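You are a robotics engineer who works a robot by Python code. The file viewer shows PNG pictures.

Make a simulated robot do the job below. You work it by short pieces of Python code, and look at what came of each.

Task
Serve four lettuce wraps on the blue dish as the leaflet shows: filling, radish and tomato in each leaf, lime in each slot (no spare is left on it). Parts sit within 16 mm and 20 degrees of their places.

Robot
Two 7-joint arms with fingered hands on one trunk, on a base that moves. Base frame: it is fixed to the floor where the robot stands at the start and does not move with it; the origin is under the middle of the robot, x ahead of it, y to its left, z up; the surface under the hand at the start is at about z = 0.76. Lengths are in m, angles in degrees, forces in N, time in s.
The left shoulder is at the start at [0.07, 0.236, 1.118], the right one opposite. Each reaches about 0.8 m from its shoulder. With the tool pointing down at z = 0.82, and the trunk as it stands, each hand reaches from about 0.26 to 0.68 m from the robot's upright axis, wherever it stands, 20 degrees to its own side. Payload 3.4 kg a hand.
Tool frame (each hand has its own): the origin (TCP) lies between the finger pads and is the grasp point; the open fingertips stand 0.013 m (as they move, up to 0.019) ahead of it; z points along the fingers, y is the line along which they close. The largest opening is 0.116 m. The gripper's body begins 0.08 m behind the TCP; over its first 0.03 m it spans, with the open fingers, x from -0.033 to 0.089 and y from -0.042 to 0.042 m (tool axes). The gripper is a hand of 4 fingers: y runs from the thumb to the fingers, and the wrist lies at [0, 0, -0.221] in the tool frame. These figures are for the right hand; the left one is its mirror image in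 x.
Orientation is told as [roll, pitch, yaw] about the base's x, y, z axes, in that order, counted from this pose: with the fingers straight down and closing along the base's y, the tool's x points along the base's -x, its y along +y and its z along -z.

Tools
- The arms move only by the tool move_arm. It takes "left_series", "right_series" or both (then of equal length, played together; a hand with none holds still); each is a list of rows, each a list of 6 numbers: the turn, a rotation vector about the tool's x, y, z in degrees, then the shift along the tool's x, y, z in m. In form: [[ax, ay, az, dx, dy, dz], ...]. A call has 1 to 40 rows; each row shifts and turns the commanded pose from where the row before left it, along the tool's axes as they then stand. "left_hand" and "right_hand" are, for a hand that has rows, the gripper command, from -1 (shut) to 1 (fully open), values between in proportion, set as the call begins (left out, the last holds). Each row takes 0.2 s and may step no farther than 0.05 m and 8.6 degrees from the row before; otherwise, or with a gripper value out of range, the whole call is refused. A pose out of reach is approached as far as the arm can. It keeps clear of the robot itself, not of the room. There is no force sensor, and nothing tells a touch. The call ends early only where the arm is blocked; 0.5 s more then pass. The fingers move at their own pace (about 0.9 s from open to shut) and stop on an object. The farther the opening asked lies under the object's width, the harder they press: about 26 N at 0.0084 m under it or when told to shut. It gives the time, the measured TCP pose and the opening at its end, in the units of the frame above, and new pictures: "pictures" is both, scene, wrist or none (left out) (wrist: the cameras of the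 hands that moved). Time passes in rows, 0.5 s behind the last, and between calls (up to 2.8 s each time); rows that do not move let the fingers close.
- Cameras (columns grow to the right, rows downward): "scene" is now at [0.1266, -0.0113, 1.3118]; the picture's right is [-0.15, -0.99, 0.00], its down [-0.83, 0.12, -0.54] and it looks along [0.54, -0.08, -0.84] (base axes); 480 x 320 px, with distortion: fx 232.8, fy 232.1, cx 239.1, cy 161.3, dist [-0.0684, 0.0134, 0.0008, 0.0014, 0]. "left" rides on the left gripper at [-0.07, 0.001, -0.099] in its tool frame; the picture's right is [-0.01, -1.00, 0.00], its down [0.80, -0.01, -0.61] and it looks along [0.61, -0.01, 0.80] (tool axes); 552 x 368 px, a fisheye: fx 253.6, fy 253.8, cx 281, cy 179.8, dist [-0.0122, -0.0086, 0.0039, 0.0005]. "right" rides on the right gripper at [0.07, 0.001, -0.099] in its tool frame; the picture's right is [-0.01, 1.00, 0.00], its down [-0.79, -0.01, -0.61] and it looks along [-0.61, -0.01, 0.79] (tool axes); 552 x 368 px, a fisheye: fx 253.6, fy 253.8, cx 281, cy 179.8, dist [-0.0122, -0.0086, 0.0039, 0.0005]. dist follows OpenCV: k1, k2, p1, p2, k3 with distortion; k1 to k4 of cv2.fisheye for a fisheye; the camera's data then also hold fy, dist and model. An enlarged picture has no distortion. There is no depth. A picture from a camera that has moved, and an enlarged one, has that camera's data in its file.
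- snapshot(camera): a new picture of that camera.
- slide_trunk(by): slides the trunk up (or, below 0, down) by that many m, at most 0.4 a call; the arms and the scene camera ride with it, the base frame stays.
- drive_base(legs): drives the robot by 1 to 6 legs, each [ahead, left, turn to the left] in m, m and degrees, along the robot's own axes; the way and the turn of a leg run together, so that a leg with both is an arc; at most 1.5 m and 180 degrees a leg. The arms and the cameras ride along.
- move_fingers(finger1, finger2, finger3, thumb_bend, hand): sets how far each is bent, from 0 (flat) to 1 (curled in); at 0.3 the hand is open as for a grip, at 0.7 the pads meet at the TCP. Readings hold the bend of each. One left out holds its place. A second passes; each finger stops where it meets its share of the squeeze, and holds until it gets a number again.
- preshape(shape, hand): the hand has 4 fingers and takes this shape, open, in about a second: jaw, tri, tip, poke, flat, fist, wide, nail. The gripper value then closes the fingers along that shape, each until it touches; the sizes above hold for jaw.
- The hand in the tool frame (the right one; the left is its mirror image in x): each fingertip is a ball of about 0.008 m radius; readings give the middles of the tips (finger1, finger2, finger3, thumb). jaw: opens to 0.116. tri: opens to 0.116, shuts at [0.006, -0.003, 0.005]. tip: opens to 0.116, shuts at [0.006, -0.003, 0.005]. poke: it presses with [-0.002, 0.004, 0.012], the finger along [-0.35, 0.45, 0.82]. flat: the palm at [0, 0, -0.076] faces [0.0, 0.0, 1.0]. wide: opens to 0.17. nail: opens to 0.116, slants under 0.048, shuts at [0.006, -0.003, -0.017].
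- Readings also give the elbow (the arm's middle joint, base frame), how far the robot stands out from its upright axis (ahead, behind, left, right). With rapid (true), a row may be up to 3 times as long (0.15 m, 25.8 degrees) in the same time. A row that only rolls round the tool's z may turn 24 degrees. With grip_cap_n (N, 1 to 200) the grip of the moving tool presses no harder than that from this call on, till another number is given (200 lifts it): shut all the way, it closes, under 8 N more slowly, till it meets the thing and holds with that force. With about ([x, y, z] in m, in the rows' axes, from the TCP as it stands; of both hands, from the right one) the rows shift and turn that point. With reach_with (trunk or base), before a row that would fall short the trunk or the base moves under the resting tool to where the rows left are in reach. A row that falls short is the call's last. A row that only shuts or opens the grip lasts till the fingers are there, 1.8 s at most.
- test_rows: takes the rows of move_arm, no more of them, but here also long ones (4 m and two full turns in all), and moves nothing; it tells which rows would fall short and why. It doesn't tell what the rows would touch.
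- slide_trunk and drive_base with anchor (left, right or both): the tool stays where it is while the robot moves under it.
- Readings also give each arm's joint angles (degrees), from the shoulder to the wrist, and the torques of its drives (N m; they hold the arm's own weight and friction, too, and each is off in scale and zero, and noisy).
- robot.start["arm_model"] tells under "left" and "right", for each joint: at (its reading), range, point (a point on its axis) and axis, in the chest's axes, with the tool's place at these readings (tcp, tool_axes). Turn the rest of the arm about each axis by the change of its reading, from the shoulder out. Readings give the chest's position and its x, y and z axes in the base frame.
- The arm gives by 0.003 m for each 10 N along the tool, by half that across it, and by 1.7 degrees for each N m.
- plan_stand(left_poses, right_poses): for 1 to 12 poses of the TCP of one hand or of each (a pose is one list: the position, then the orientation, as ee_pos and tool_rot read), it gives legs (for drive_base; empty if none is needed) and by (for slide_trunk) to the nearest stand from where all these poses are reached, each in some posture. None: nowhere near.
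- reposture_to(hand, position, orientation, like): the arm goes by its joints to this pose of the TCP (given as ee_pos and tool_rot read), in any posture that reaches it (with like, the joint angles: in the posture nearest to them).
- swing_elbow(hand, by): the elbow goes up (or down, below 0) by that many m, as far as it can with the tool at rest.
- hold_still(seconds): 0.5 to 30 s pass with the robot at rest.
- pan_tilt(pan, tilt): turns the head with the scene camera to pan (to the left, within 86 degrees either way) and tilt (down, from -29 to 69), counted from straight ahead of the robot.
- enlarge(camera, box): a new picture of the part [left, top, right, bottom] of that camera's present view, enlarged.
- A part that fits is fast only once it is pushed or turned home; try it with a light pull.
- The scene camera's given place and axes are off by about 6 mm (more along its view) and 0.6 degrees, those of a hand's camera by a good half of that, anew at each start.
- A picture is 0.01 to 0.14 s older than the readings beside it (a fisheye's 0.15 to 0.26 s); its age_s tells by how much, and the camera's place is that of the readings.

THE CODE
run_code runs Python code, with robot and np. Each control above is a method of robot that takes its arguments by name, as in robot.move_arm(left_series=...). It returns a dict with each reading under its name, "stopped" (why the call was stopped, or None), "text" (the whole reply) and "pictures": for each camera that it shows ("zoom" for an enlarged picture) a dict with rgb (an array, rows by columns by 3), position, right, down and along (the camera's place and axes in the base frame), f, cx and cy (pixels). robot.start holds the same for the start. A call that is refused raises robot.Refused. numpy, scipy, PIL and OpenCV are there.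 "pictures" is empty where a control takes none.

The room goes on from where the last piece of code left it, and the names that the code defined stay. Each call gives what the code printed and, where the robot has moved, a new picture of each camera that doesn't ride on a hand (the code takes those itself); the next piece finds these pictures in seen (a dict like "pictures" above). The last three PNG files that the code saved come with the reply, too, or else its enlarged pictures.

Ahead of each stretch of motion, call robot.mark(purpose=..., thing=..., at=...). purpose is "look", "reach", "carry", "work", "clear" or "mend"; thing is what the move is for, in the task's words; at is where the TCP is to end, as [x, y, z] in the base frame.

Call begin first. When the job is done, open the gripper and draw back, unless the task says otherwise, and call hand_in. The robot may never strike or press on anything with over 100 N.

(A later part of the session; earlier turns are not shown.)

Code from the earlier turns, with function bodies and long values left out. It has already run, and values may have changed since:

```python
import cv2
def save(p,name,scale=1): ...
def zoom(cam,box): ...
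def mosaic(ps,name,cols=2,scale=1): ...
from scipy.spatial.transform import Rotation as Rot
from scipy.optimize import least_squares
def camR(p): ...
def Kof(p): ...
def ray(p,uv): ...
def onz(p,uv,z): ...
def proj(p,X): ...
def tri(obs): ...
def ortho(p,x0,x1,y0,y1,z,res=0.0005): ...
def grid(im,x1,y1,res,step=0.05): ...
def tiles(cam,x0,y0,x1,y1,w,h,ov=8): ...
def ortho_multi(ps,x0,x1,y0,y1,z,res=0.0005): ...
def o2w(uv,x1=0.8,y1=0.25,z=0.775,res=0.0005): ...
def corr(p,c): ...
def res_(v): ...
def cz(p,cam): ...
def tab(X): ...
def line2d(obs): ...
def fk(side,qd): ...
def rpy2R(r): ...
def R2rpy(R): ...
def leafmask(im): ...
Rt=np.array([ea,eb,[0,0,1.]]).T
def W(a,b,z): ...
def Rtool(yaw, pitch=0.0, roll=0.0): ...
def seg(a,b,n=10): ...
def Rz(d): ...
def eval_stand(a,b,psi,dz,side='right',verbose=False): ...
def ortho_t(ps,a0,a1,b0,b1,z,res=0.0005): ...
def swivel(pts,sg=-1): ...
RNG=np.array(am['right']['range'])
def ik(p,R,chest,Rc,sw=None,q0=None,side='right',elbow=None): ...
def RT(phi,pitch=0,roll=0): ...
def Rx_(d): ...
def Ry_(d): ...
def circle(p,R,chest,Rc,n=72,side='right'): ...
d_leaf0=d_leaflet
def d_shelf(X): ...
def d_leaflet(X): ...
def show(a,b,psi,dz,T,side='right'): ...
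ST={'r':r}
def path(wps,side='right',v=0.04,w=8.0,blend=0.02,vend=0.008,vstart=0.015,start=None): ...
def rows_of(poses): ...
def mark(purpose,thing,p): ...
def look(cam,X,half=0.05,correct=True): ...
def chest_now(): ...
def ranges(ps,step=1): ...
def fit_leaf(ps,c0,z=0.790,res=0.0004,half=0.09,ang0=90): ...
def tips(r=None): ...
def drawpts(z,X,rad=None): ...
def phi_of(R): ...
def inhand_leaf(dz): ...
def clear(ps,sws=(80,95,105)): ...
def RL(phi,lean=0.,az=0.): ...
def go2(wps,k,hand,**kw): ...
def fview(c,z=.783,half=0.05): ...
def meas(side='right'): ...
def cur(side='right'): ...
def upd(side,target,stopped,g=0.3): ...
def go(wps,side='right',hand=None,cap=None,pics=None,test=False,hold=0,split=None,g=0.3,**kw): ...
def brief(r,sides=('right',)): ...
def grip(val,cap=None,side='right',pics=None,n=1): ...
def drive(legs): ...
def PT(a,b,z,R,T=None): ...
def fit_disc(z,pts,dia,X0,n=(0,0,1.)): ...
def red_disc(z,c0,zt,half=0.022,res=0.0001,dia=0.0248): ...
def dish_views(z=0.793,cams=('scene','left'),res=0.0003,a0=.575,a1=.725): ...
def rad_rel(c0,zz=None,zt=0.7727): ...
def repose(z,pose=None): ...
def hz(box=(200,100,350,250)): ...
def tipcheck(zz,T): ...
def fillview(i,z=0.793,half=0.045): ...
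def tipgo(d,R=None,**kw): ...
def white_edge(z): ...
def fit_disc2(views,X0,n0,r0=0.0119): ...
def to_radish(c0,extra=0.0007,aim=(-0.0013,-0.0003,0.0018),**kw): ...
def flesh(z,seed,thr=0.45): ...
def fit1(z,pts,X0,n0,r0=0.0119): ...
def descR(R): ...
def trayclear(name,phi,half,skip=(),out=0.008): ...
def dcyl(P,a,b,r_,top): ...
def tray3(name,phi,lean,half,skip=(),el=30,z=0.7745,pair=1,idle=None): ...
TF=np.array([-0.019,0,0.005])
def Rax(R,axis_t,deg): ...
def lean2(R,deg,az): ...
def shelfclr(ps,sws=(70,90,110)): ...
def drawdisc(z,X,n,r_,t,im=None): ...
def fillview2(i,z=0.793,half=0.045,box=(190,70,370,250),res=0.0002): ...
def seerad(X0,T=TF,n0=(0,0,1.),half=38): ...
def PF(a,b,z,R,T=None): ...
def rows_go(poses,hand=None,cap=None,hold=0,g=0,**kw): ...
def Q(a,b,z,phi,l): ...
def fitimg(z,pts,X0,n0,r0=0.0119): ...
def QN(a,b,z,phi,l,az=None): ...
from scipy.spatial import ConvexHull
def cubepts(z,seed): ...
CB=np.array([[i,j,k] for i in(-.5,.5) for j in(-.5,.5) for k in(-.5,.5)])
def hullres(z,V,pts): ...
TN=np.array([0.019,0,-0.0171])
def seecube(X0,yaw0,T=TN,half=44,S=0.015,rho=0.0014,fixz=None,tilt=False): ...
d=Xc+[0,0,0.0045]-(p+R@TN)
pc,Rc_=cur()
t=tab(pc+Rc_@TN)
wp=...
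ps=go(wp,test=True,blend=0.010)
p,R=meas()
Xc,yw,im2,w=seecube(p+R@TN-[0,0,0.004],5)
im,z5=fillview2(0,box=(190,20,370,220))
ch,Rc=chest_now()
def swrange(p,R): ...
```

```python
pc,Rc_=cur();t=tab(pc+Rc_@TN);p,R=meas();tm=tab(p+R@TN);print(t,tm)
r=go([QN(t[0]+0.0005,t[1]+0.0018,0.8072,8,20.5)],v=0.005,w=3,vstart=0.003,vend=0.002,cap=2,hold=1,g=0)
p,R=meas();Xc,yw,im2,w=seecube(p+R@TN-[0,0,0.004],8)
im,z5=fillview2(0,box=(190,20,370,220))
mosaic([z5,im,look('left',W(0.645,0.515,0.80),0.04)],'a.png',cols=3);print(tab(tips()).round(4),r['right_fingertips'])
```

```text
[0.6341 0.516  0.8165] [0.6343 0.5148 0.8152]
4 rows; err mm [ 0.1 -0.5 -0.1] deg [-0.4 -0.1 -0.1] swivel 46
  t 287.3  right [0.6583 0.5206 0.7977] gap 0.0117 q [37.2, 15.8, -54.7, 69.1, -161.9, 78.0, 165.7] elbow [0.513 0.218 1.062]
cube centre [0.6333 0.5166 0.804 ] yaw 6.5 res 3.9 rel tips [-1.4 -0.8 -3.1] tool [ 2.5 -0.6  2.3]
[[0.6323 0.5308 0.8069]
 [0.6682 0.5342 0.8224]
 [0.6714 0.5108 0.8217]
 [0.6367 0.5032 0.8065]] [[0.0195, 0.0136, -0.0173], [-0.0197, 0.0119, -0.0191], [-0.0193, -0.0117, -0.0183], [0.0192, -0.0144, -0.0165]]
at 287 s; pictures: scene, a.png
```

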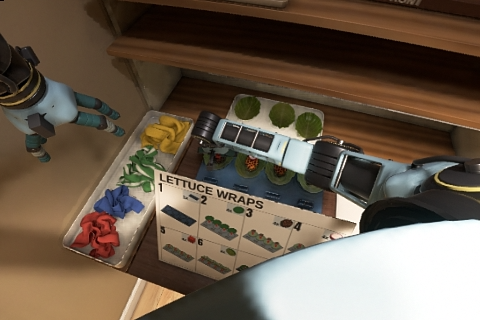

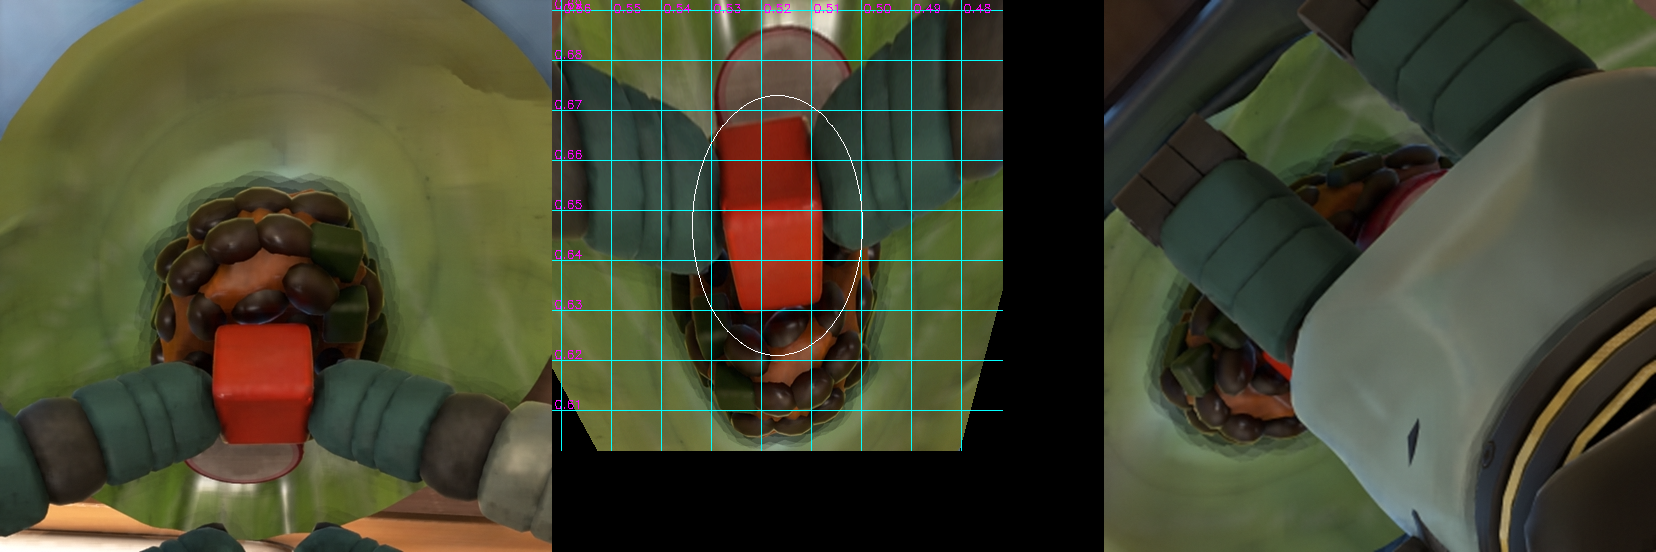

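```python
mark('clear','tomato',cur()[0]+[0,0,0.022])
r=grip(-0.58,n=2)
Xc,yw,im2,w=seecube(W(0.6345,0.517,0.802),8)
im,z5=fillview2(0,box=(190,20,370,220))
zT2=look('scene',W(0.3765,0.087,0.775),0.03)
mosaic([z5,im,zT2],'a.png',cols=3);print(tab(tips()).round(4))
```

```text
t 288.4  right [0.6573 0.5213 0.7973] gap 0.0237 q [37.1, 15.8, -54.7, 69.0, -161.9, 77.8, 165.7] elbow [0.505 0.217 1.067]
   tips [[0.0187, 0.0211, -0.0169], [-0.0186, 0.0204, -0.0183], [-0.0183, -0.0203, -0.0171], [0.0185, -0.0206, -0.0162]]
cube centre [0.6278 0.516  0.8072] yaw -1.5 res 12.6 rel tips [-5.9 -2.   0.5] tool [ 5.5 -1.2 -2.6]
[[0.6311 0.539  0.8064]
 [0.6653 0.5432 0.8208]
 [0.6711 0.5029 0.8199]
 [0.6373 0.4977 0.8061]]
at 288 s; pictures: scene, a.png
```

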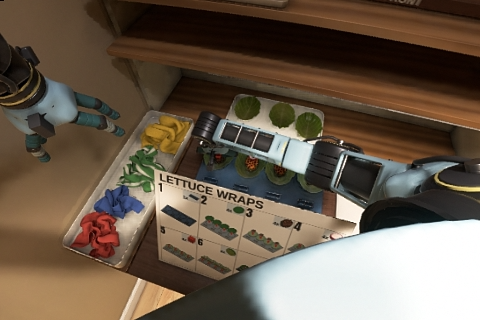

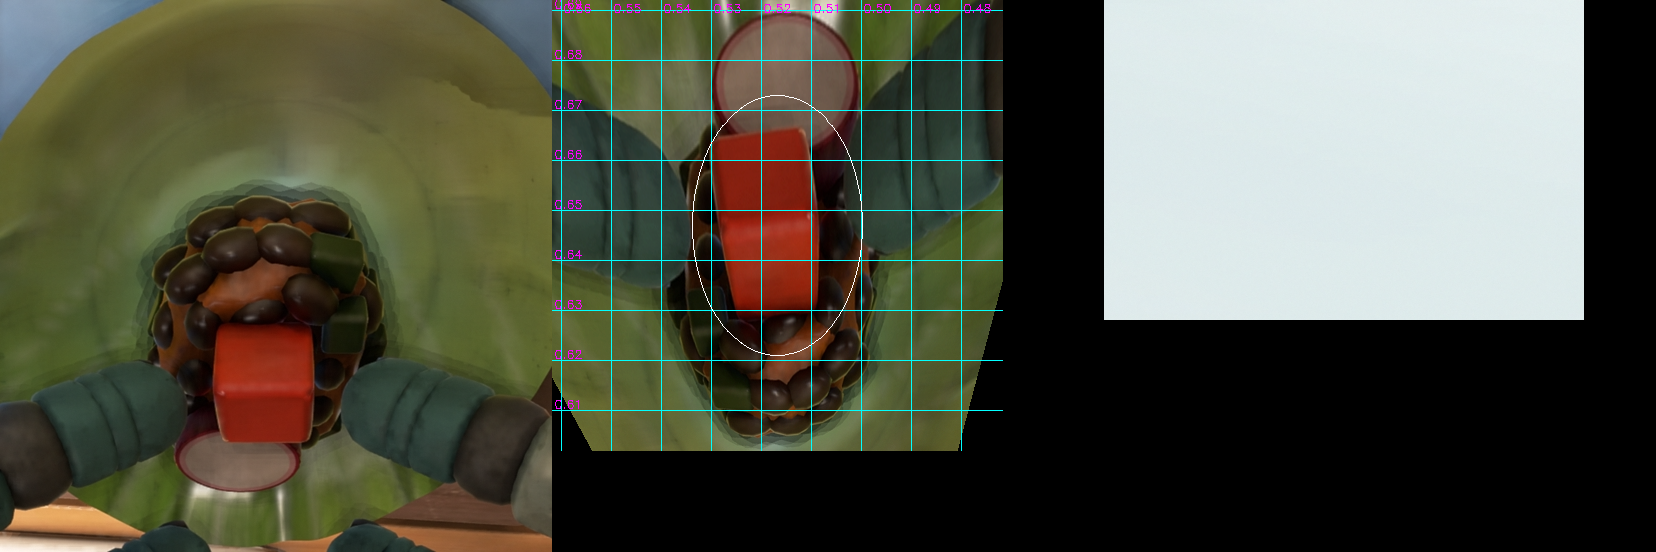

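```python
pc,Rc_=cur();t=tab(pc+Rc_@TN)
wp=[QN(t[0],t[1],0.826,9,19),PF(0.615,0.47,0.836,RL(75,8,10),TN)]
ps=go(wp,test=True,blend=0.008);shelfclr(ps,sws=(46,60,90))
mark('reach','tomato',W(0.3765,0.087,0.778))
r=go(wp,blend=0.008,vstart=0.005,vend=0.015)
print(d_leaf0(np.array([r['right_elbow']])))
z1=look('scene',W(0.645,0.515,0.80),0.04);z2=look('left',W(0.645,0.515,0.80),0.04);mosaic([z1,z2],'a.png')
```

```text
12 rows: every row is in reach
sw 46 shelf 0.057 leaflet 0.020 qend [  34.   21.  -49.   80. -149.   88.   94.] L 0.479
sw 60 shelf 0.057 leaflet 0.055 qend [  44.   27.  -64.   80. -138.   82.  102.] L 0.479
sw 90 shelf 0.034 leaflet 0.106 qend [  66.   30.  -97.   80. -117.   68.  113.] L 0.479
12 rows; err mm [-3.1 -0.8 -0.7] deg [ 0.2 -0.  -0. ] swivel 60
  t 291.3  right [0.6191 0.488  0.8195] gap 0.0239 q [42.6, 27.4, -63.3, 81.3, -138.4, 82.2, 102.4] elbow [0.547 0.184 1.088]
[0.1368]
at 291 s; pictures: scene, a.png
```

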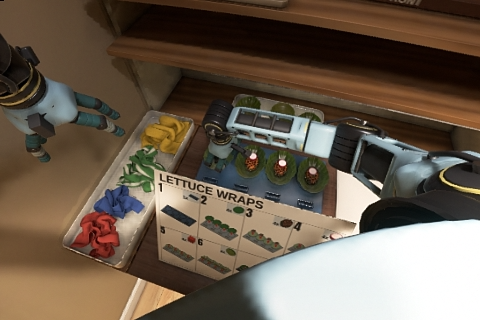

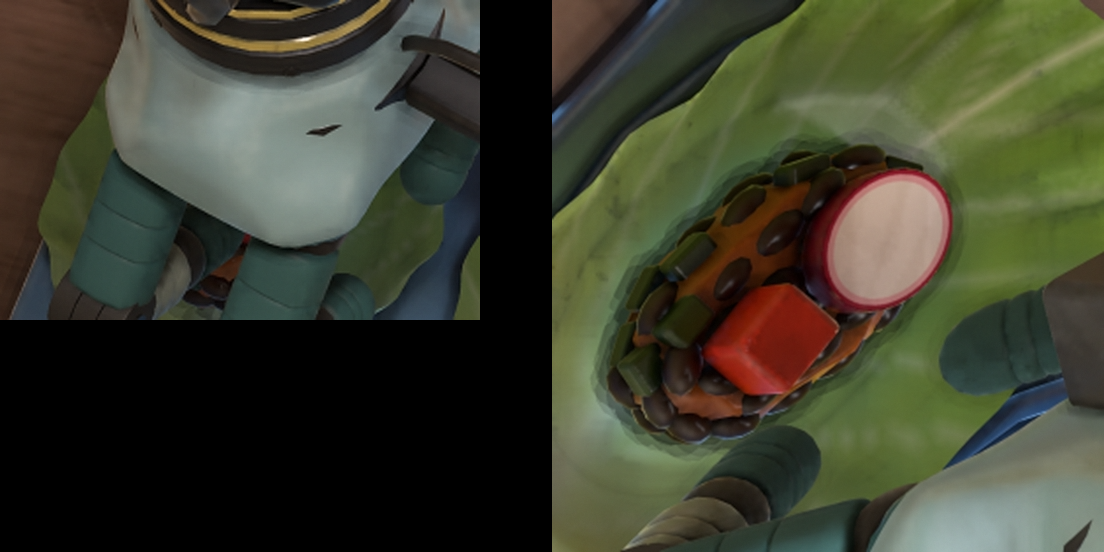

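```python
r=drive([[0,0,-24]])
p,R=meas();descR(R)
zT2=look('scene',W(0.3765,0.087,0.775),0.03);zT2l=look('left',W(0.3765,0.087,0.775),0.03)
im=grid(ortho_t([zT2],0.345,0.405,0.06,0.12,0.780,0.0001),0.405,0.12,0.0001,0.01)
mosaic([im,zT2l,look('scene',W(0.39,0.12,0.85),0.12)],'a.png',cols=3)
```

```text
[0.1753, 0.2579, 7.9] [0.1386 0.2778 1.2679]
  t 293.1  right [0.6652 0.2718 0.8204] gap 0.0239 q [42.7, 27.4, -63.3, 81.3, -138.3, 82.4, 102.4] elbow [0.474 0.021 1.089]
cam az -129 lean 8.1 az -14
at 293 s; pictures: scene, a.png
```

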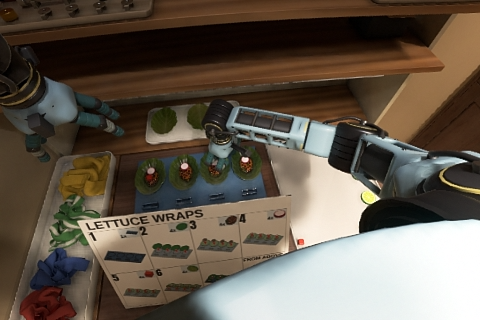

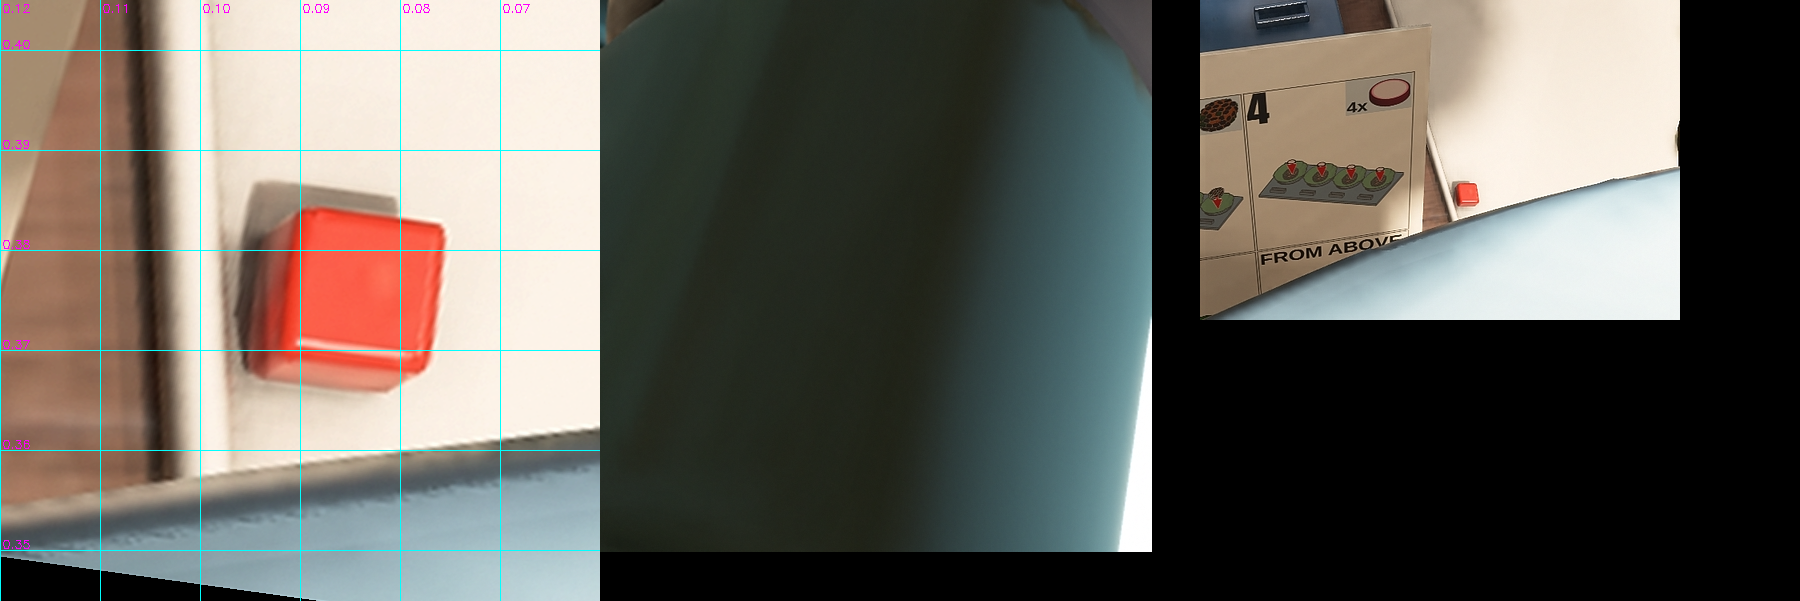

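```python
wp=[PF(0.60,0.12,0.833,RL(65,10,50),TN),QN(0.45,0.055,0.815,82,15),QN(0.382,0.081,0.797,85,15),QN(0.379,0.0855,0.791,85,15)]
ps=go(wp,test=True,blend=0.012);shelfclr(ps,sws=(60,90,120))
r=go(wp,blend=0.012,vstart=0.012,hold=1)
Xc,yw,im2,w=seecube(W(0.379,0.0865,0.773),82)
mosaic([im2,w,look('scene',W(0.39,0.12,0.85),0.12)],'a.png',cols=3);print(tab(tips()).round(4))
```

```text
13 rows: every row is in reach
sw 60 shelf 0.017 leaflet 0.029 qend [ -53.   36.   -3.  130. -149.   61.   42.] L 0.295
sw 90 shelf 0.017 leaflet 0.029 qend [ -44.   64.  -20.  130. -149.   48.   70.] L 0.295
sw 120 shelf 0.017 leaflet 0.029 qend [  47.   79. -118.  130. -161.   36.  105.] L 0.295
14 rows; err mm [-1.3 -2.7 -0.1] deg [ 0.1 -0.  -0.1] swivel 112
  t 296.2  right [0.3797 0.1055 0.7793] gap 0.0239 q [-1.0, 79.8, -69.3, 131.0, -157.4, 39.2, 94.0] elbow [ 0.354 -0.183  1.193]
cube centre [0.3803 0.0945 0.769 ] yaw 85.1 res 9.1 rel tips [  2.7  11.7 -21.8] tool [-5.8 -1.6 24.2]
[[0.3567 0.085  0.7907]
 [0.3605 0.1204 0.8018]
 [0.4011 0.1168 0.8006]
 [0.3982 0.0817 0.7901]]
at 296 s; pictures: scene, a.png
```

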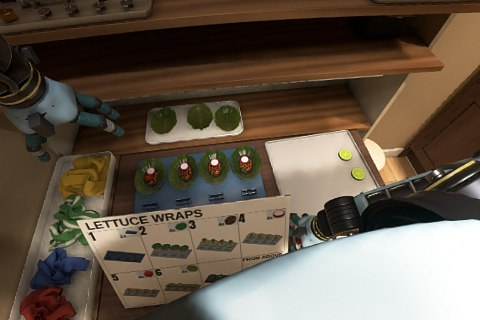

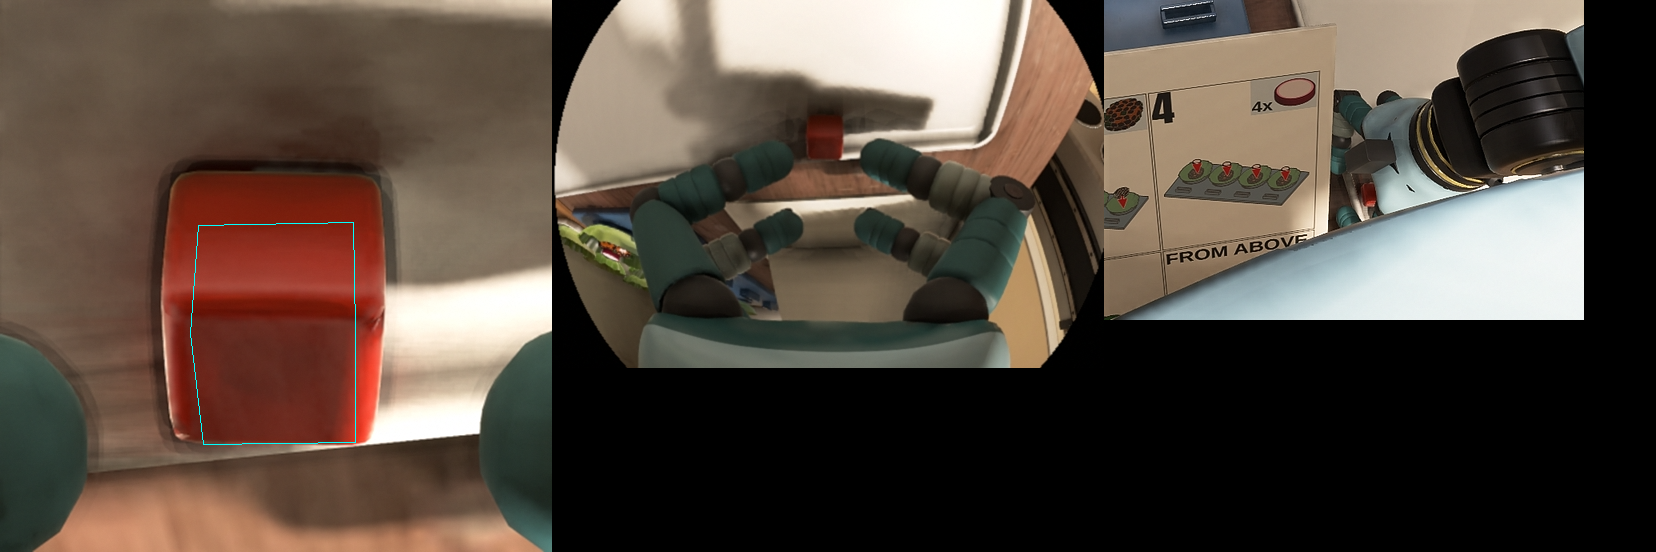

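```python
def cubepts(z,seed,thr=0.55):
    f=np.asarray(z['rgb']).astype(float);m=((f[...,0]-f[...,1])/(f[...,0]+8)>thr)&((f[...,1]-f[...,2])/(f[...,0]+8)<0.12)&(f[...,0]>40)
    m=cv2.morphologyEx(m.astype(np.uint8),cv2.MORPH_CLOSE,np.ones((9,9),np.uint8));m=cv2.morphologyEx(m,cv2.MORPH_OPEN,np.ones((15,15),np.uint8))
    cs,_=cv2.findContours(m,cv2.RETR_EXTERNAL,cv2.CHAIN_APPROX_NONE);c=max(cs,key=lambda c:cv2.pointPolygonTest(c,(float(seed[0]),float(seed[1])),True))
    mm=np.zeros_like(m);cv2.fillConvexPoly(mm,cv2.convexHull(c),1);c=cv2.findContours(mm,cv2.RETR_EXTERNAL,cv2.CHAIN_APPROX_NONE)[0][0];return c[::3,0].astype(float)
Xc,yw,im2,w=seecube(W(0.379,0.0865,0.773),82,fixz=0.773)
zz=hz((230,90,320,180));im=grid(ortho_t([zz],0.355,0.405,0.06,0.115,0.7805,0.0001),0.405,0.115,0.0001,0.01)
mosaic([im2,im],'a.png')
```

```text
cube centre [0.3801 0.0917 0.7698] yaw 81.6 res 4.0 rel tips [  2.4   8.9 -21. ] tool [-3.3 -1.6 22.7]
at 296 s; pictures: a.png
```

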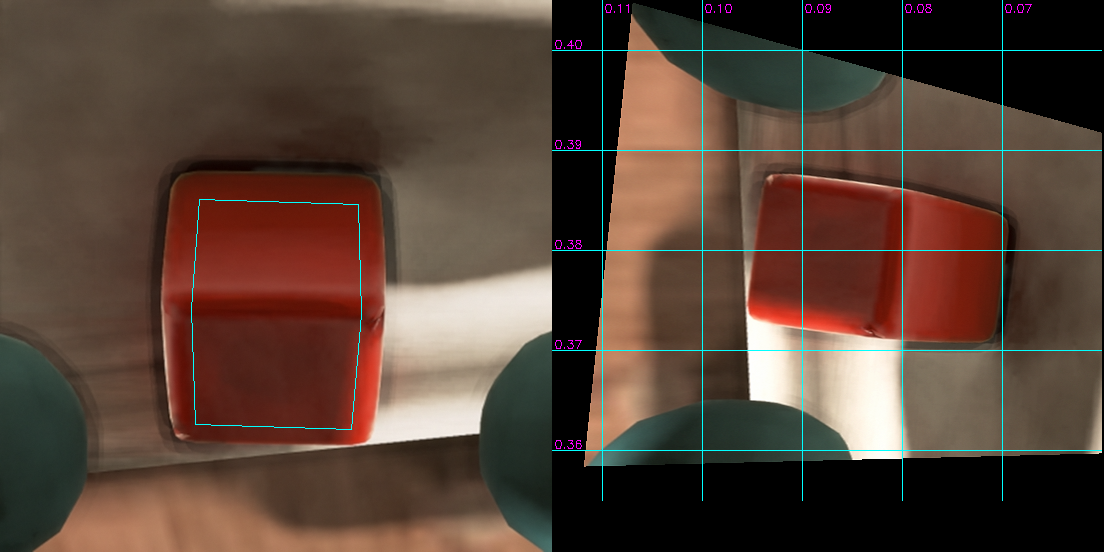

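```python
def cubetop(c,z=0.7805,half=0.02,box=(220,80,340,200)):
    zz=hz(box);im=grid(ortho_t([zz],c[0]-half,c[0]+half,c[1]-half,c[1]+half,z,0.00008),c[0]+half,c[1]+half,0.00008,0.01)
    T_=tab(tips())
    for q in list(T_)+[(T_[0]+T_[3])/2]: cv2.drawMarker(im,(int((c[1]+half-q[1])/0.00008),int((c[0]+half-q[0])/0.00008)),(255,255,255),cv2.MARKER_CROSS,14,2)
    return im
pc,Rc_=cur();p,R=meas();d=W(0.3795,0.0868,0.7772)-(p+R@TN);d0=d+(p-pc)*0.3;print(tab(d),tab(d0))
Rn=RL(83.5,15,83.5);tc=pc+Rc_@TN
r=go([(tc+[d0[0],d0[1],d0[2]+0.008]-Rn@TN,Rn),(tc+d0-Rn@TN,Rn)],blend=0.003,v=0.007,vend=0.003,hold=1,g=0)
mosaic([cubetop((0.3795,0.0875)),hz((180,80,380,260))],'a.png');print(r['right_fingertips'],tab(tips()).round(4),r['right_joint torques'])
```

```text
[ 0.0018  0.004  -0.0137] [ 0.0016  0.0035 -0.0137]
4 rows; err mm [-1.3 -2.3  1.5] deg [ 0.1  0.3 -0. ] swivel 110
  t 297.3  right [0.3815 0.1085 0.7672] gap 0.0239 q [-1.2, 77.0, -69.2, 128.1, -157.8, 39.3, 94.7] elbow [ 0.352 -0.175  1.18 ]
[[0.0187, 0.0211, -0.0169], [-0.0186, 0.0204, -0.0183], [-0.0183, -0.0203, -0.0171], [0.0185, -0.0206, -0.0162]] [[0.358  0.0886 0.7788]
 [0.3628 0.1239 0.7898]
 [0.4032 0.1193 0.7884]
 [0.3995 0.0842 0.778 ]] [2.23, 5.82, 1.88, 3.68, -0.02, -0.08, 0.04]
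at 297 s; pictures: scene, a.png
```

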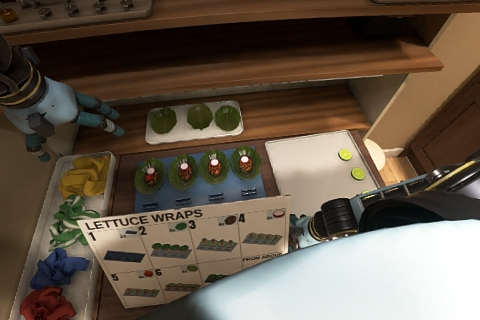

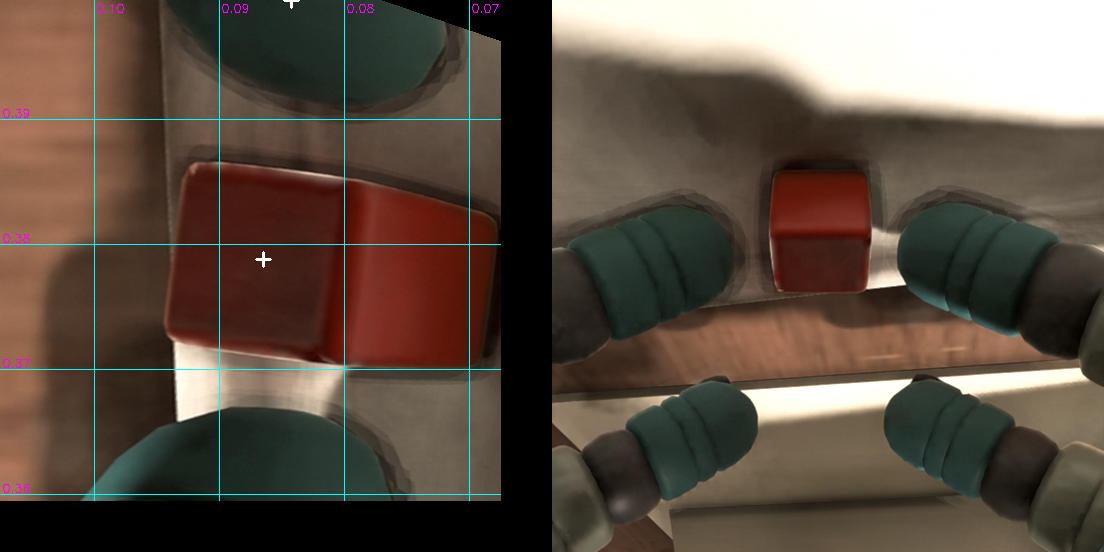

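```python
pc,Rc_=cur()
r=go([(pc+[0,0,-0.0008],Rc_)],hand=-0.84,cap=3,hold=3,g=0);print(r['right_fingertips'])
gp=r['right_fingertips'][0][1]-r['right_fingertips'][3][1];assert 0.026<gp<0.033,gp
zg=tab(tips())[[0,3],2].mean();print('tips z at grasp',zg)
pc,Rc_=cur();t=tab(pc+Rc_@TN)
wp=[QN(t[0],t[1]-0.001,0.797,83.5,15),QN(0.45,0.055,0.822,75,15),QN(0.58,0.10,0.832,50,15),QN(0.615,0.26,0.832,25,15),QN(0.628,0.385,0.830,9,15),QN(0.635,0.405,0.818,7,15)]
ps=go(wp,test=True,blend=0.012);shelfclr(ps,sws=(60,90,120));print(swrange(*QN(0.635,0.405,0.807,7,15)))
mark('carry','tomato',QN(0.6355,0.4055,0.8075,7,15)[0])
r=go(wp,blend=0.012,vstart=0.006,hold=1,cap=2)
im,z5=fillview2(1,box=(190,20,370,220))
mosaic([z5,im,look('scene',W(0.645,0.405,0.80),0.04)],'a.png',cols=3);print(tab(tips()).round(4))
```

```text
4 rows; err mm [-2.  -2.4  1.3] deg [ 0.1  0.3 -0. ] swivel 110
  t 298.6  right [0.3808 0.1084 0.7662] gap 0.012 q [-1.3, 76.8, -69.2, 127.8, -157.8, 39.2, 94.7] elbow [ 0.35  -0.18   1.177]
[[0.0179, 0.0151, -0.0182], [-0.0194, 0.0113, -0.0188], [-0.018, -0.0116, -0.0177], [0.0192, -0.0145, -0.0177]]
tips z at grasp 0.7787385548909775
17 rows: every row is in reach
sw 60 shelf 0.056 leaflet 0.021 qend [  51.    5.  -76.   58. -142.   71.  156.] L 0.533
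sw 90 shelf 0.056 leaflet 0.028 qend [  66.    5. -103.   58. -120.   61.  165.] L 0.533
sw 120 shelf 0.056 leaflet 0.028 qend [  80.   -2. -129.   58.  -96.   48.  170.] L 0.533
((37, 136), [(46, [-158.0, 158.0], 0.087), (60, [-149.0, 167.0], 0.128), (80, [-137.0, 178.0], 0.183)])
18 rows; err mm [-0.7 -1.4 -0.1] deg [ 0.1 -0.  -0.1] swivel 45
  t 303.3  right [0.657  0.4064 0.8063] gap 0.0121 q [43.1, 3.3, -62.6, 61.4, -154.1, 76.1, 150.7] elbow [0.456 0.134 1.077]
[[0.6333 0.4187 0.8193]
 [0.6694 0.4192 0.8295]
 [0.6711 0.3964 0.828 ]
 [0.6357 0.3892 0.8184]]
at 303 s; pictures: scene, a.png
```

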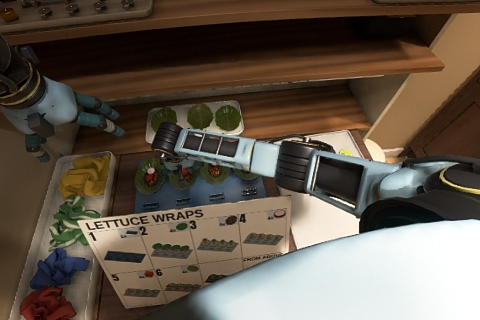

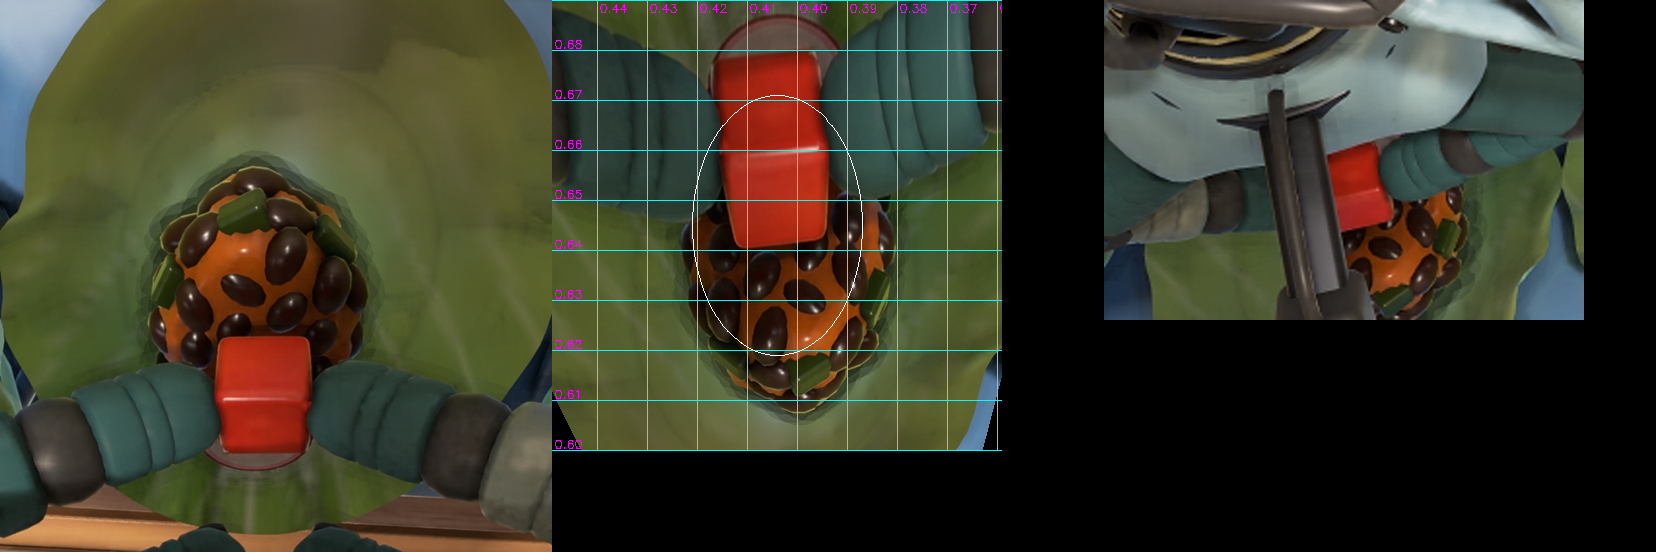

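```python
za=look('scene',W(0.426,0.17,1.02),0.06)
mark('mend','elbow away from the leaflet',cur()[0])
c0=cur()
r=robot.swing_elbow(hand='right',by=0.06);ST['r']=r;brief(r);print(r['text'][:200])
zb=look('scene',W(0.426,0.17,1.02),0.06)
for z_ in (za,zb):
    im=np.array(z_['rgb']).astype(np.uint8);uv=proj(z_,W(0.426,0.152,1.0235));cv2.drawMarker(im,(int(uv[0]),int(uv[1])),(0,255,255),cv2.MARKER_CROSS,14,1);z_['im']=im
im,z5=fillview2(1,box=(190,20,370,220))
mosaic([za['im'],zb['im'],im],'a.png',cols=3);print(tab(tips()).round(4),tab(meas()[0]-c0[0]))
```

```text
t 304.5  right [0.6571 0.4067 0.8058] gap 0.0121 q [62.1, 7.0, -95.7, 61.3, -126.9, 64.6, 165.2] elbow [0.5   0.134 1.134]
time_s: 304.5
left_ee_pos: [0.6167, 0.4439, 1.1373]
left_tool_rot: [-0.1, -14.9, 7.8]
left_finger_gap: 0.1159
left_shape: jaw
left_bend: [0.3, 0.3, 0.3, 0.3]
left_fingertips: [[-0.0189, 0.0655, 0.0047
[[0.6334 0.419  0.8188]
 [0.6695 0.4195 0.829 ]
 [0.6712 0.3967 0.8275]
 [0.6359 0.3895 0.8178]] [-0.0003 -0.0007 -0.0006]
at 304 s; pictures: scene, a.png
```

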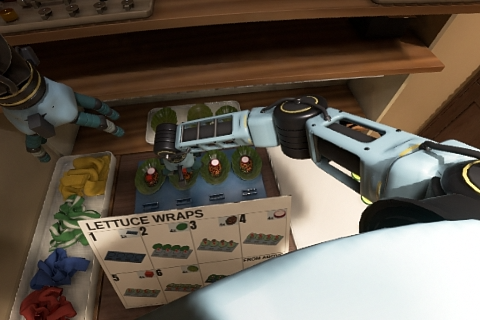

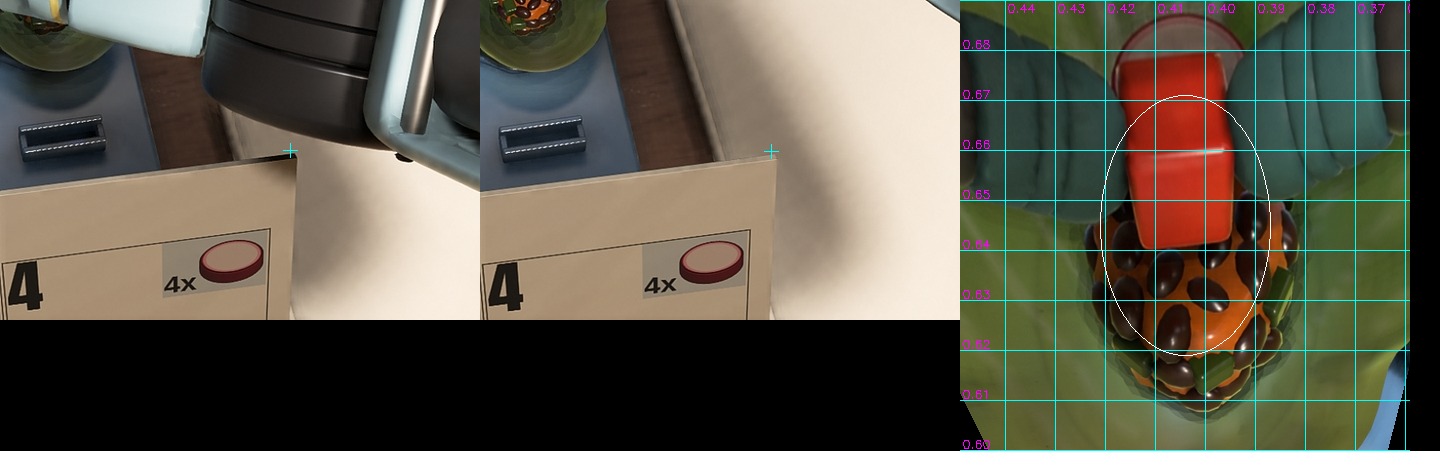

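```python
mark('carry','tomato',QN(0.635,0.404,0.8085,7,15)[0])
pc,Rc_=cur();t=tab(pc+Rc_@TN);print(t)
r=go([QN(t[0]+0.0005,t[1]-0.0003,0.8075,7,15)],v=0.005,w=3,vstart=0.003,vend=0.002,cap=2,hold=1,g=0)
im,z5=fillview2(1,box=(190,20,370,220))
mosaic([z5,im,look('scene',W(0.645,0.405,0.80),0.04)],'a.png',cols=3);print(tab(tips()).round(4),r['right_fingertips'])
```

```text
[0.6348 0.4046 0.818 ]
4 rows; err mm [-1.2 -0.1  0.6] deg [ 0.1  0.1 -0.1] swivel 82
  t 305.4  right [0.6567 0.4069 0.7965] gap 0.0121 q [61.1, 5.9, -95.8, 58.8, -127.0, 63.4, 164.3] elbow [0.498 0.137 1.134]
[[0.633  0.4192 0.8095]
 [0.6691 0.4198 0.8197]
 [0.6708 0.3969 0.8182]
 [0.6355 0.3897 0.8086]] [[0.0179, 0.0151, -0.0182], [-0.0194, 0.0113, -0.0188], [-0.018, -0.0116, -0.0177], [0.0192, -0.0145, -0.0177]]
at 305 s; pictures: scene, a.png
```

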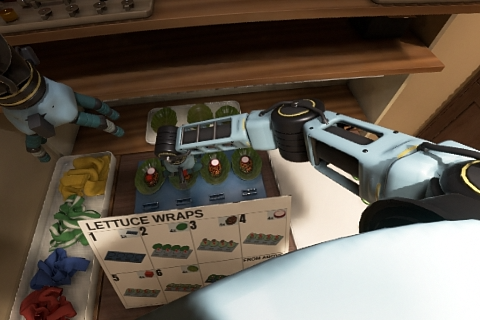

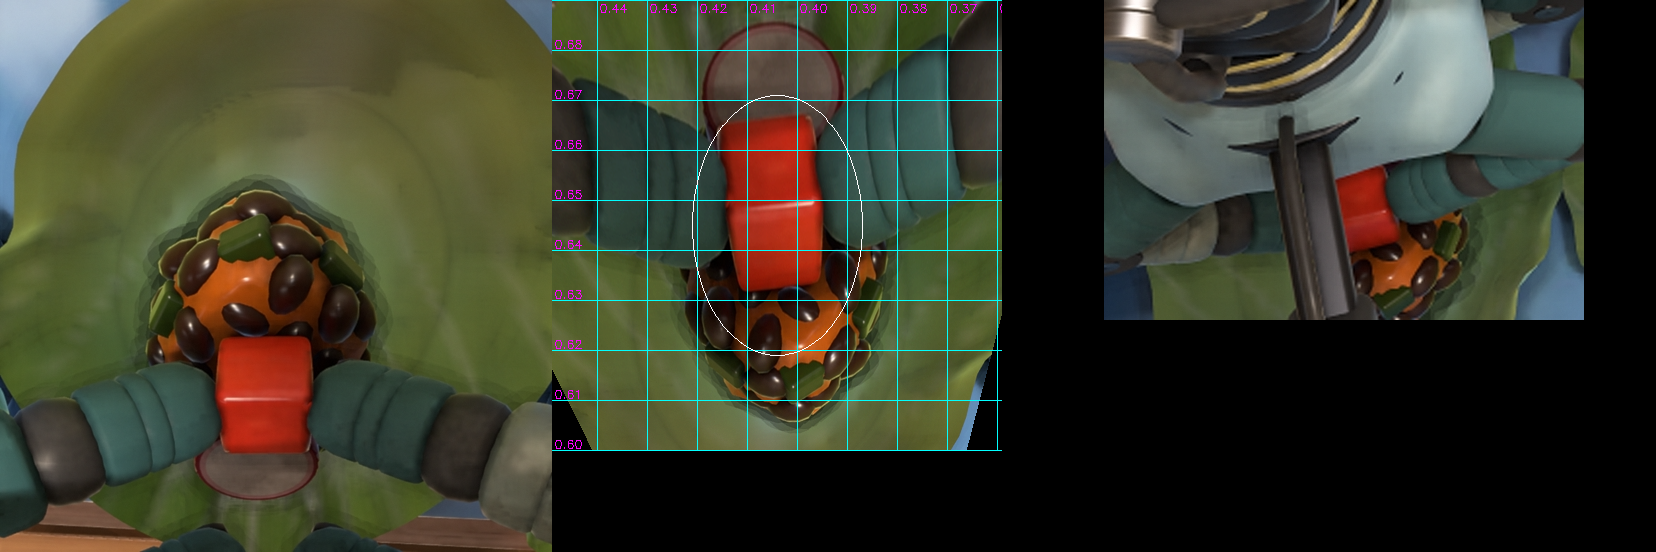

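```python
mark('clear','tomato',cur()[0]+[0,0,0.022])
r=grip(-0.58,n=2)
im,z5=fillview2(1,box=(190,20,370,220))
mosaic([z5,im],'a.png',cols=2);print(tab(tips()).round(4))
pc,Rc_=cur();t=tab(pc+Rc_@TN)
wp=[QN(t[0],t[1],0.829,7,15),QN(0.60,0.16,0.838,12,13),QN(0.34,-0.13,0.815,15,15),QN(0.320,-0.146,0.793,15,15)]
ps=go(wp,test=True,blend=0.010);shelfclr(ps,sws=(80,110))
```

```text
t 306.6  right [0.6568 0.4069 0.7965] gap 0.0241 q [61.1, 5.9, -95.8, 58.8, -127.0, 63.3, 164.3] elbow [0.498 0.137 1.134]
   tips [[0.0189, 0.0196, -0.0174], [-0.0193, 0.0191, -0.0176], [-0.0185, -0.0194, -0.0168], [0.0185, -0.0211, -0.0172]]
[[0.6318 0.4236 0.8084]
 [0.6684 0.4276 0.8185]
 [0.6725 0.3893 0.8175]
 [0.6372 0.3833 0.8083]]
20 rows: right hand would fall short: row 20 (row 20: joint 3, 5 at its end (1 is at the shoulder); short by 0.012 m and 0.0 degrees; another posture of the arm reaches the last pose; with reach_with the robot looks for a place from which the rows are in reach)
sw 80 shelf 0.052 leaflet 0.054 qend [ -63.   -0.   45.  116. -126.   58.   43.] L 0.356
sw 110 shelf 0.052 leaflet 0.060 qend [ -80.   21.   34.  116. -120.   37.   60.] L 0.356
at 307 s; pictures: scene, a.png
```

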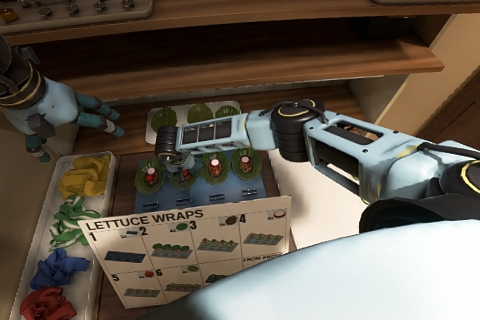

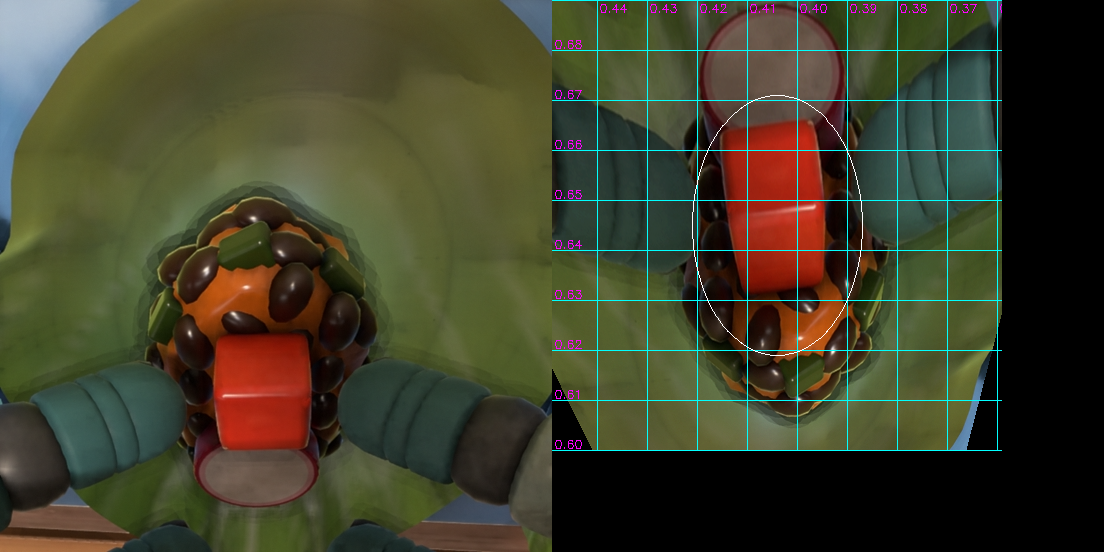

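```python
def trial(wps,name=''):
    ps=[cur()]+wps;rows=rows_of(ps)
    try: txt=robot.test_rows(right_series=rows)['text'].split('\n')[0]
    except Exception as e: txt='refused '+str(e)
    print(name,'->',txt[:260])
up=QN(t[0],t[1],0.829,7,15);mid=QN(0.60,0.16,0.838,12,13)
for l in (12,10,8,5):
    trial([up,mid,QN(0.34,-0.13,0.815,15,l),QN(0.319,-0.146,0.777,15,l)],'T4 lean %d'%l)
trial([up,mid,QN(0.45,0.04,0.83,40,15),QN(0.33,-0.04,0.82,40,15),QN(0.32,-0.13,0.81,20,15),QN(0.319,-0.146,0.777,15,15)],'T4 via near')
for l in (15,10):
    trial([up,QN(0.60,0.14,0.838,50,12),QN(0.35,-0.19,0.815,125,l),QN(0.334,-0.2094,0.777,125,l)],'T3 lean %d'%l)
```

```text
T4 lean 12 -> right hand would fall short: row 4 (row 4: joint 3, 5 at its end (1 is at the shoulder); short by 0.021 m and 0.0 degrees; another posture of the arm reaches the last pose; with reach_with the robot looks for a place from which the rows are in reach)
T4 lean 10 -> right hand would fall short: row 4 (row 4: joint 3, 5 at its end (1 is at the shoulder); short by 0.013 m and 0.0 degrees; another posture of the arm reaches the last pose; with reach_with the robot looks for a place from which the rows are in reach)
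T4 lean 8 -> right hand would fall short: row 4 (row 4: joint 3, 5 at its end (1 is at the shoulder); short by 0.007 m and 0.0 degrees; another posture of the arm reaches the last pose; with reach_with the robot looks for a place from which the rows are in reach)
T4 lean 5 -> every row is in reach
T4 via near -> right hand would fall short: row 4, 5, 6 (row 4: joint 3, 5 at its end (1 is at the shoulder); short by 0.048 m and 0.0 degrees; another posture of the arm reaches the last pose; with reach_with the robot looks for a place from which the rows are in reach)
T3 lean 15 -> every row is in reach
T3 lean 10 -> every row is in reach
at 307 s; pictures: scene
```

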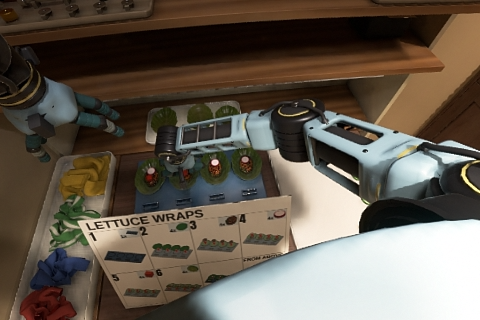

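```python
LIM={1:(0.648,-0.155),2:(0.569,-0.171),3:(0.478,-0.166),4:(0.385,-0.119)}
def GL(c,psi,l=70,z=0.7737): return PF(c[0],c[1],z,RL(psi+180,l,psi),TF)
def IS(b,z=0.796,l=15,a=0.55): return PF(a,b,z,RL(180.8,l,180.8),TF)
ch,Rc=chest_now()
def feas(p,R):
    c=circle(p,R,ch,Rc,n=72)
    if c is None: return 'out'
    Q=c['Q'];Q2=Q.copy();Q2[:,4]=(Q[:,4]+360)%360-180;Q2[:,5]*=-1;Q2[:,6]=(Q[:,6]+360)%360-180
    Q3=Q.copy();Q3[:,0]=(Q[:,0]+360)%360-180;Q3[:,1]=180-Q[:,1];Q3[:,2]=(Q[:,2]+360)%360-180
    inr=lambda Q:np.all((Q>=RNG[:,0])&(Q<=RNG[:,1]),1)
    return 'L %.3f '%c['L']+' | '.join('%d:%s'%(s,np.round(q).astype(int).tolist()) for s,q,o in list(zip(c['sw'],Q,inr(Q)))[::4] if o)
for k in (4,3):
    for psi in (-20,-45,-70,-95):
        print(k,psi,feas(*GL(LIM[k],psi))[:400])
        trial([up,QN(0.60,0.16,0.838,100,5),IS(0.208,0.83),PF(0.55,0.03,0.85,RL(psi/2+180,30,psi/2),TF),GL(LIM[k],psi,65,0.80),GL(LIM[k],psi)],'   L%d psi %d'%(k,psi))
```

```text
4 -20 L 0.425 -180:[-66, 38, -16, 97, 87, 67, 62] | -160:[-56, 52, -35, 97, 101, 81, 64] | -140:[-34, 63, -66, 97, 115, 94, 68] | -120:[1, 63, -110, 97, 131, 106, 76] | 0:[25, -20, 144, 97, -113, 93, 152] | 100:[-55, -21, 38, 97, -17, 31, 122] | 120:[-63, -8, 23, 97, 21, 31, 95]
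   L4 psi -20 -> right hand would fall short: row 5, 6 (row 5: joint 5 at its end (1 is at the shoulder); short by 0.235 m and 37.0 degrees; another posture of the arm reaches the last pose; with reach_with the robot looks for a place from which the rows are in reach)
4 -45 L 0.404 -180:[-56, 35, -21, 103, 112, 82, 50] | -160:[-45, 49, -40, 103, 125, 95, 57] | -140:[-22, 58, -71, 103, 140, 106, 67] | -120:[10, 58, -109, 103, 158, 114, 81] | 120:[-58, -13, 16, 103, 70, 38, 49] | 140:[-61, 3, 4, 103, 86, 53, 45] | 160:[-60, 19, -8, 103, 99, 68, 46]
   L4 psi -45 -> right hand would fall short: row 5, 6 (row 5: joint 3, 5 at its end (1 is at the shoulder); short by 0.222 m and 39.0 degrees; another posture of the arm reaches the last pose; with reach_with the robot looks for a place from which the rows are in reach)
4 -70 L 0.402 0:[-48, -9, 8, 104, 98, 66, 31] | 20:[-49, 7, -4, 104, 111, 81, 35] | 40:[-46, 24, -16, 104, 124, 94, 41] | 60:[-38, 39, -31, 104, 139, 105, 51] | 80:[-23, 51, -54, 104, 156, 113, 65] | 120:[31, 53, -121, 104, -163, 115, 97] | 140:[49, 41, -145, 104, -144, 108, 111]
   L4 psi -70 -> every row is in reach
4 -95 L 0.422 -20:[-29, -21, 22, 98, 99, 77, 24] | 0:[-33, -5, 8, 98, 113, 91, 28] | 20:[-34, 10, -4, 98, 128, 104, 35] | 40:[-31, 26, -17, 98, 145, 113, 46] | 120:[44, 50, -124, 98, -132, 107, 105]
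   L4 psi -95 -> every row is in reach
3 -20 L 0.434 -180:[-32, 70, -56, 95, 120, 80, 70] | -160:[15, 71, -114, 95, 134, 91, 79] | -40:[33, -11, 138, 95, -126, 85, 153] | -20:[21, -21, 122, 95, -113, 73, 160] | 40:[-28, -23, 62, 95, -69, 32, 161] | 60:[-41, -13, 45, 95, -38, 21, 142] | 80:[-50, -1, 31, 95, 16, 18, 101] | 100:[-56, 13, 19, 95, 58, 27, 71] | 120:[-60, 28, 7, 95, 80, 40, 62] | 140:[-60, 43, -6, 95, 95, 54, 61] | 160:[-54, 58, -
   L3 psi -20 -> right hand would fall short: row 5, 6 (row 5: joint 5 at its end (1 is at the shoulder); short by 0.217 m and 37.0 degrees; another posture of the arm reaches the last pose; with reach_with the robot looks for a place from which the rows are in reach)
3 -45 L 0.415 40:[-40, -14, 31, 100, 79, 23, 32] | 60:[-47, 0, 18, 100, 94, 38, 31] | 80:[-50, 16, 7, 100, 106, 52, 34] | 100:[-50, 32, -5, 100, 116, 66, 40] | 120:[-46, 48, -20, 100, 127, 78, 48] | 140:[-31, 61, -44, 100, 140, 88, 59] | 160:[3, 68, -88, 100, 154, 96, 71]
   L3 psi -45 -> right hand would fall short: row 5, 6 (row 5: joint 3, 5 at its end (1 is at the shoulder); short by 0.205 m and 39.0 degrees; another posture of the arm reaches the last pose; with reach_with the robot looks for a place from which the rows are in reach)
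3 -70 L 0.425 0:[-27, -17, 30, 97, 96, 49, 16] | 20:[-33, -2, 16, 97, 108, 62, 19] | 40:[-36, 13, 4, 97, 120, 76, 25] | 60:[-35, 29, -9, 97, 132, 87, 34] | 80:[-30, 44, -25, 97, 147, 96, 45] | 100:[-15, 56, -48, 97, 163, 102, 58] | 140:[44, 58, -125, 97, -162, 102, 87]
   L3 psi -70 -> every row is in reach
3 -95 L 0.461 -120:[63, -17, 143, 86, -38, 35, 84] | -20:[-7, -19, 39, 86, 94, 68, 15] | 0:[-14, -6, 23, 86, 108, 81, 18] | 20:[-18, 7, 9, 86, 123, 92, 23] | 40:[-19, 22, -4, 86, 139, 102, 32] | 60:[-16, 35, -20, 86, 158, 109, 43] | 100:[13, 56, -70, 86, -162, 110, 71] | 120:[39, 57, -105, 86, -143, 104, 83] | 140:[59, 49, -136, 86, -127, 95, 92]
   L3 psi -95 -> every row is in reach
at 307 s; pictures: scene
```

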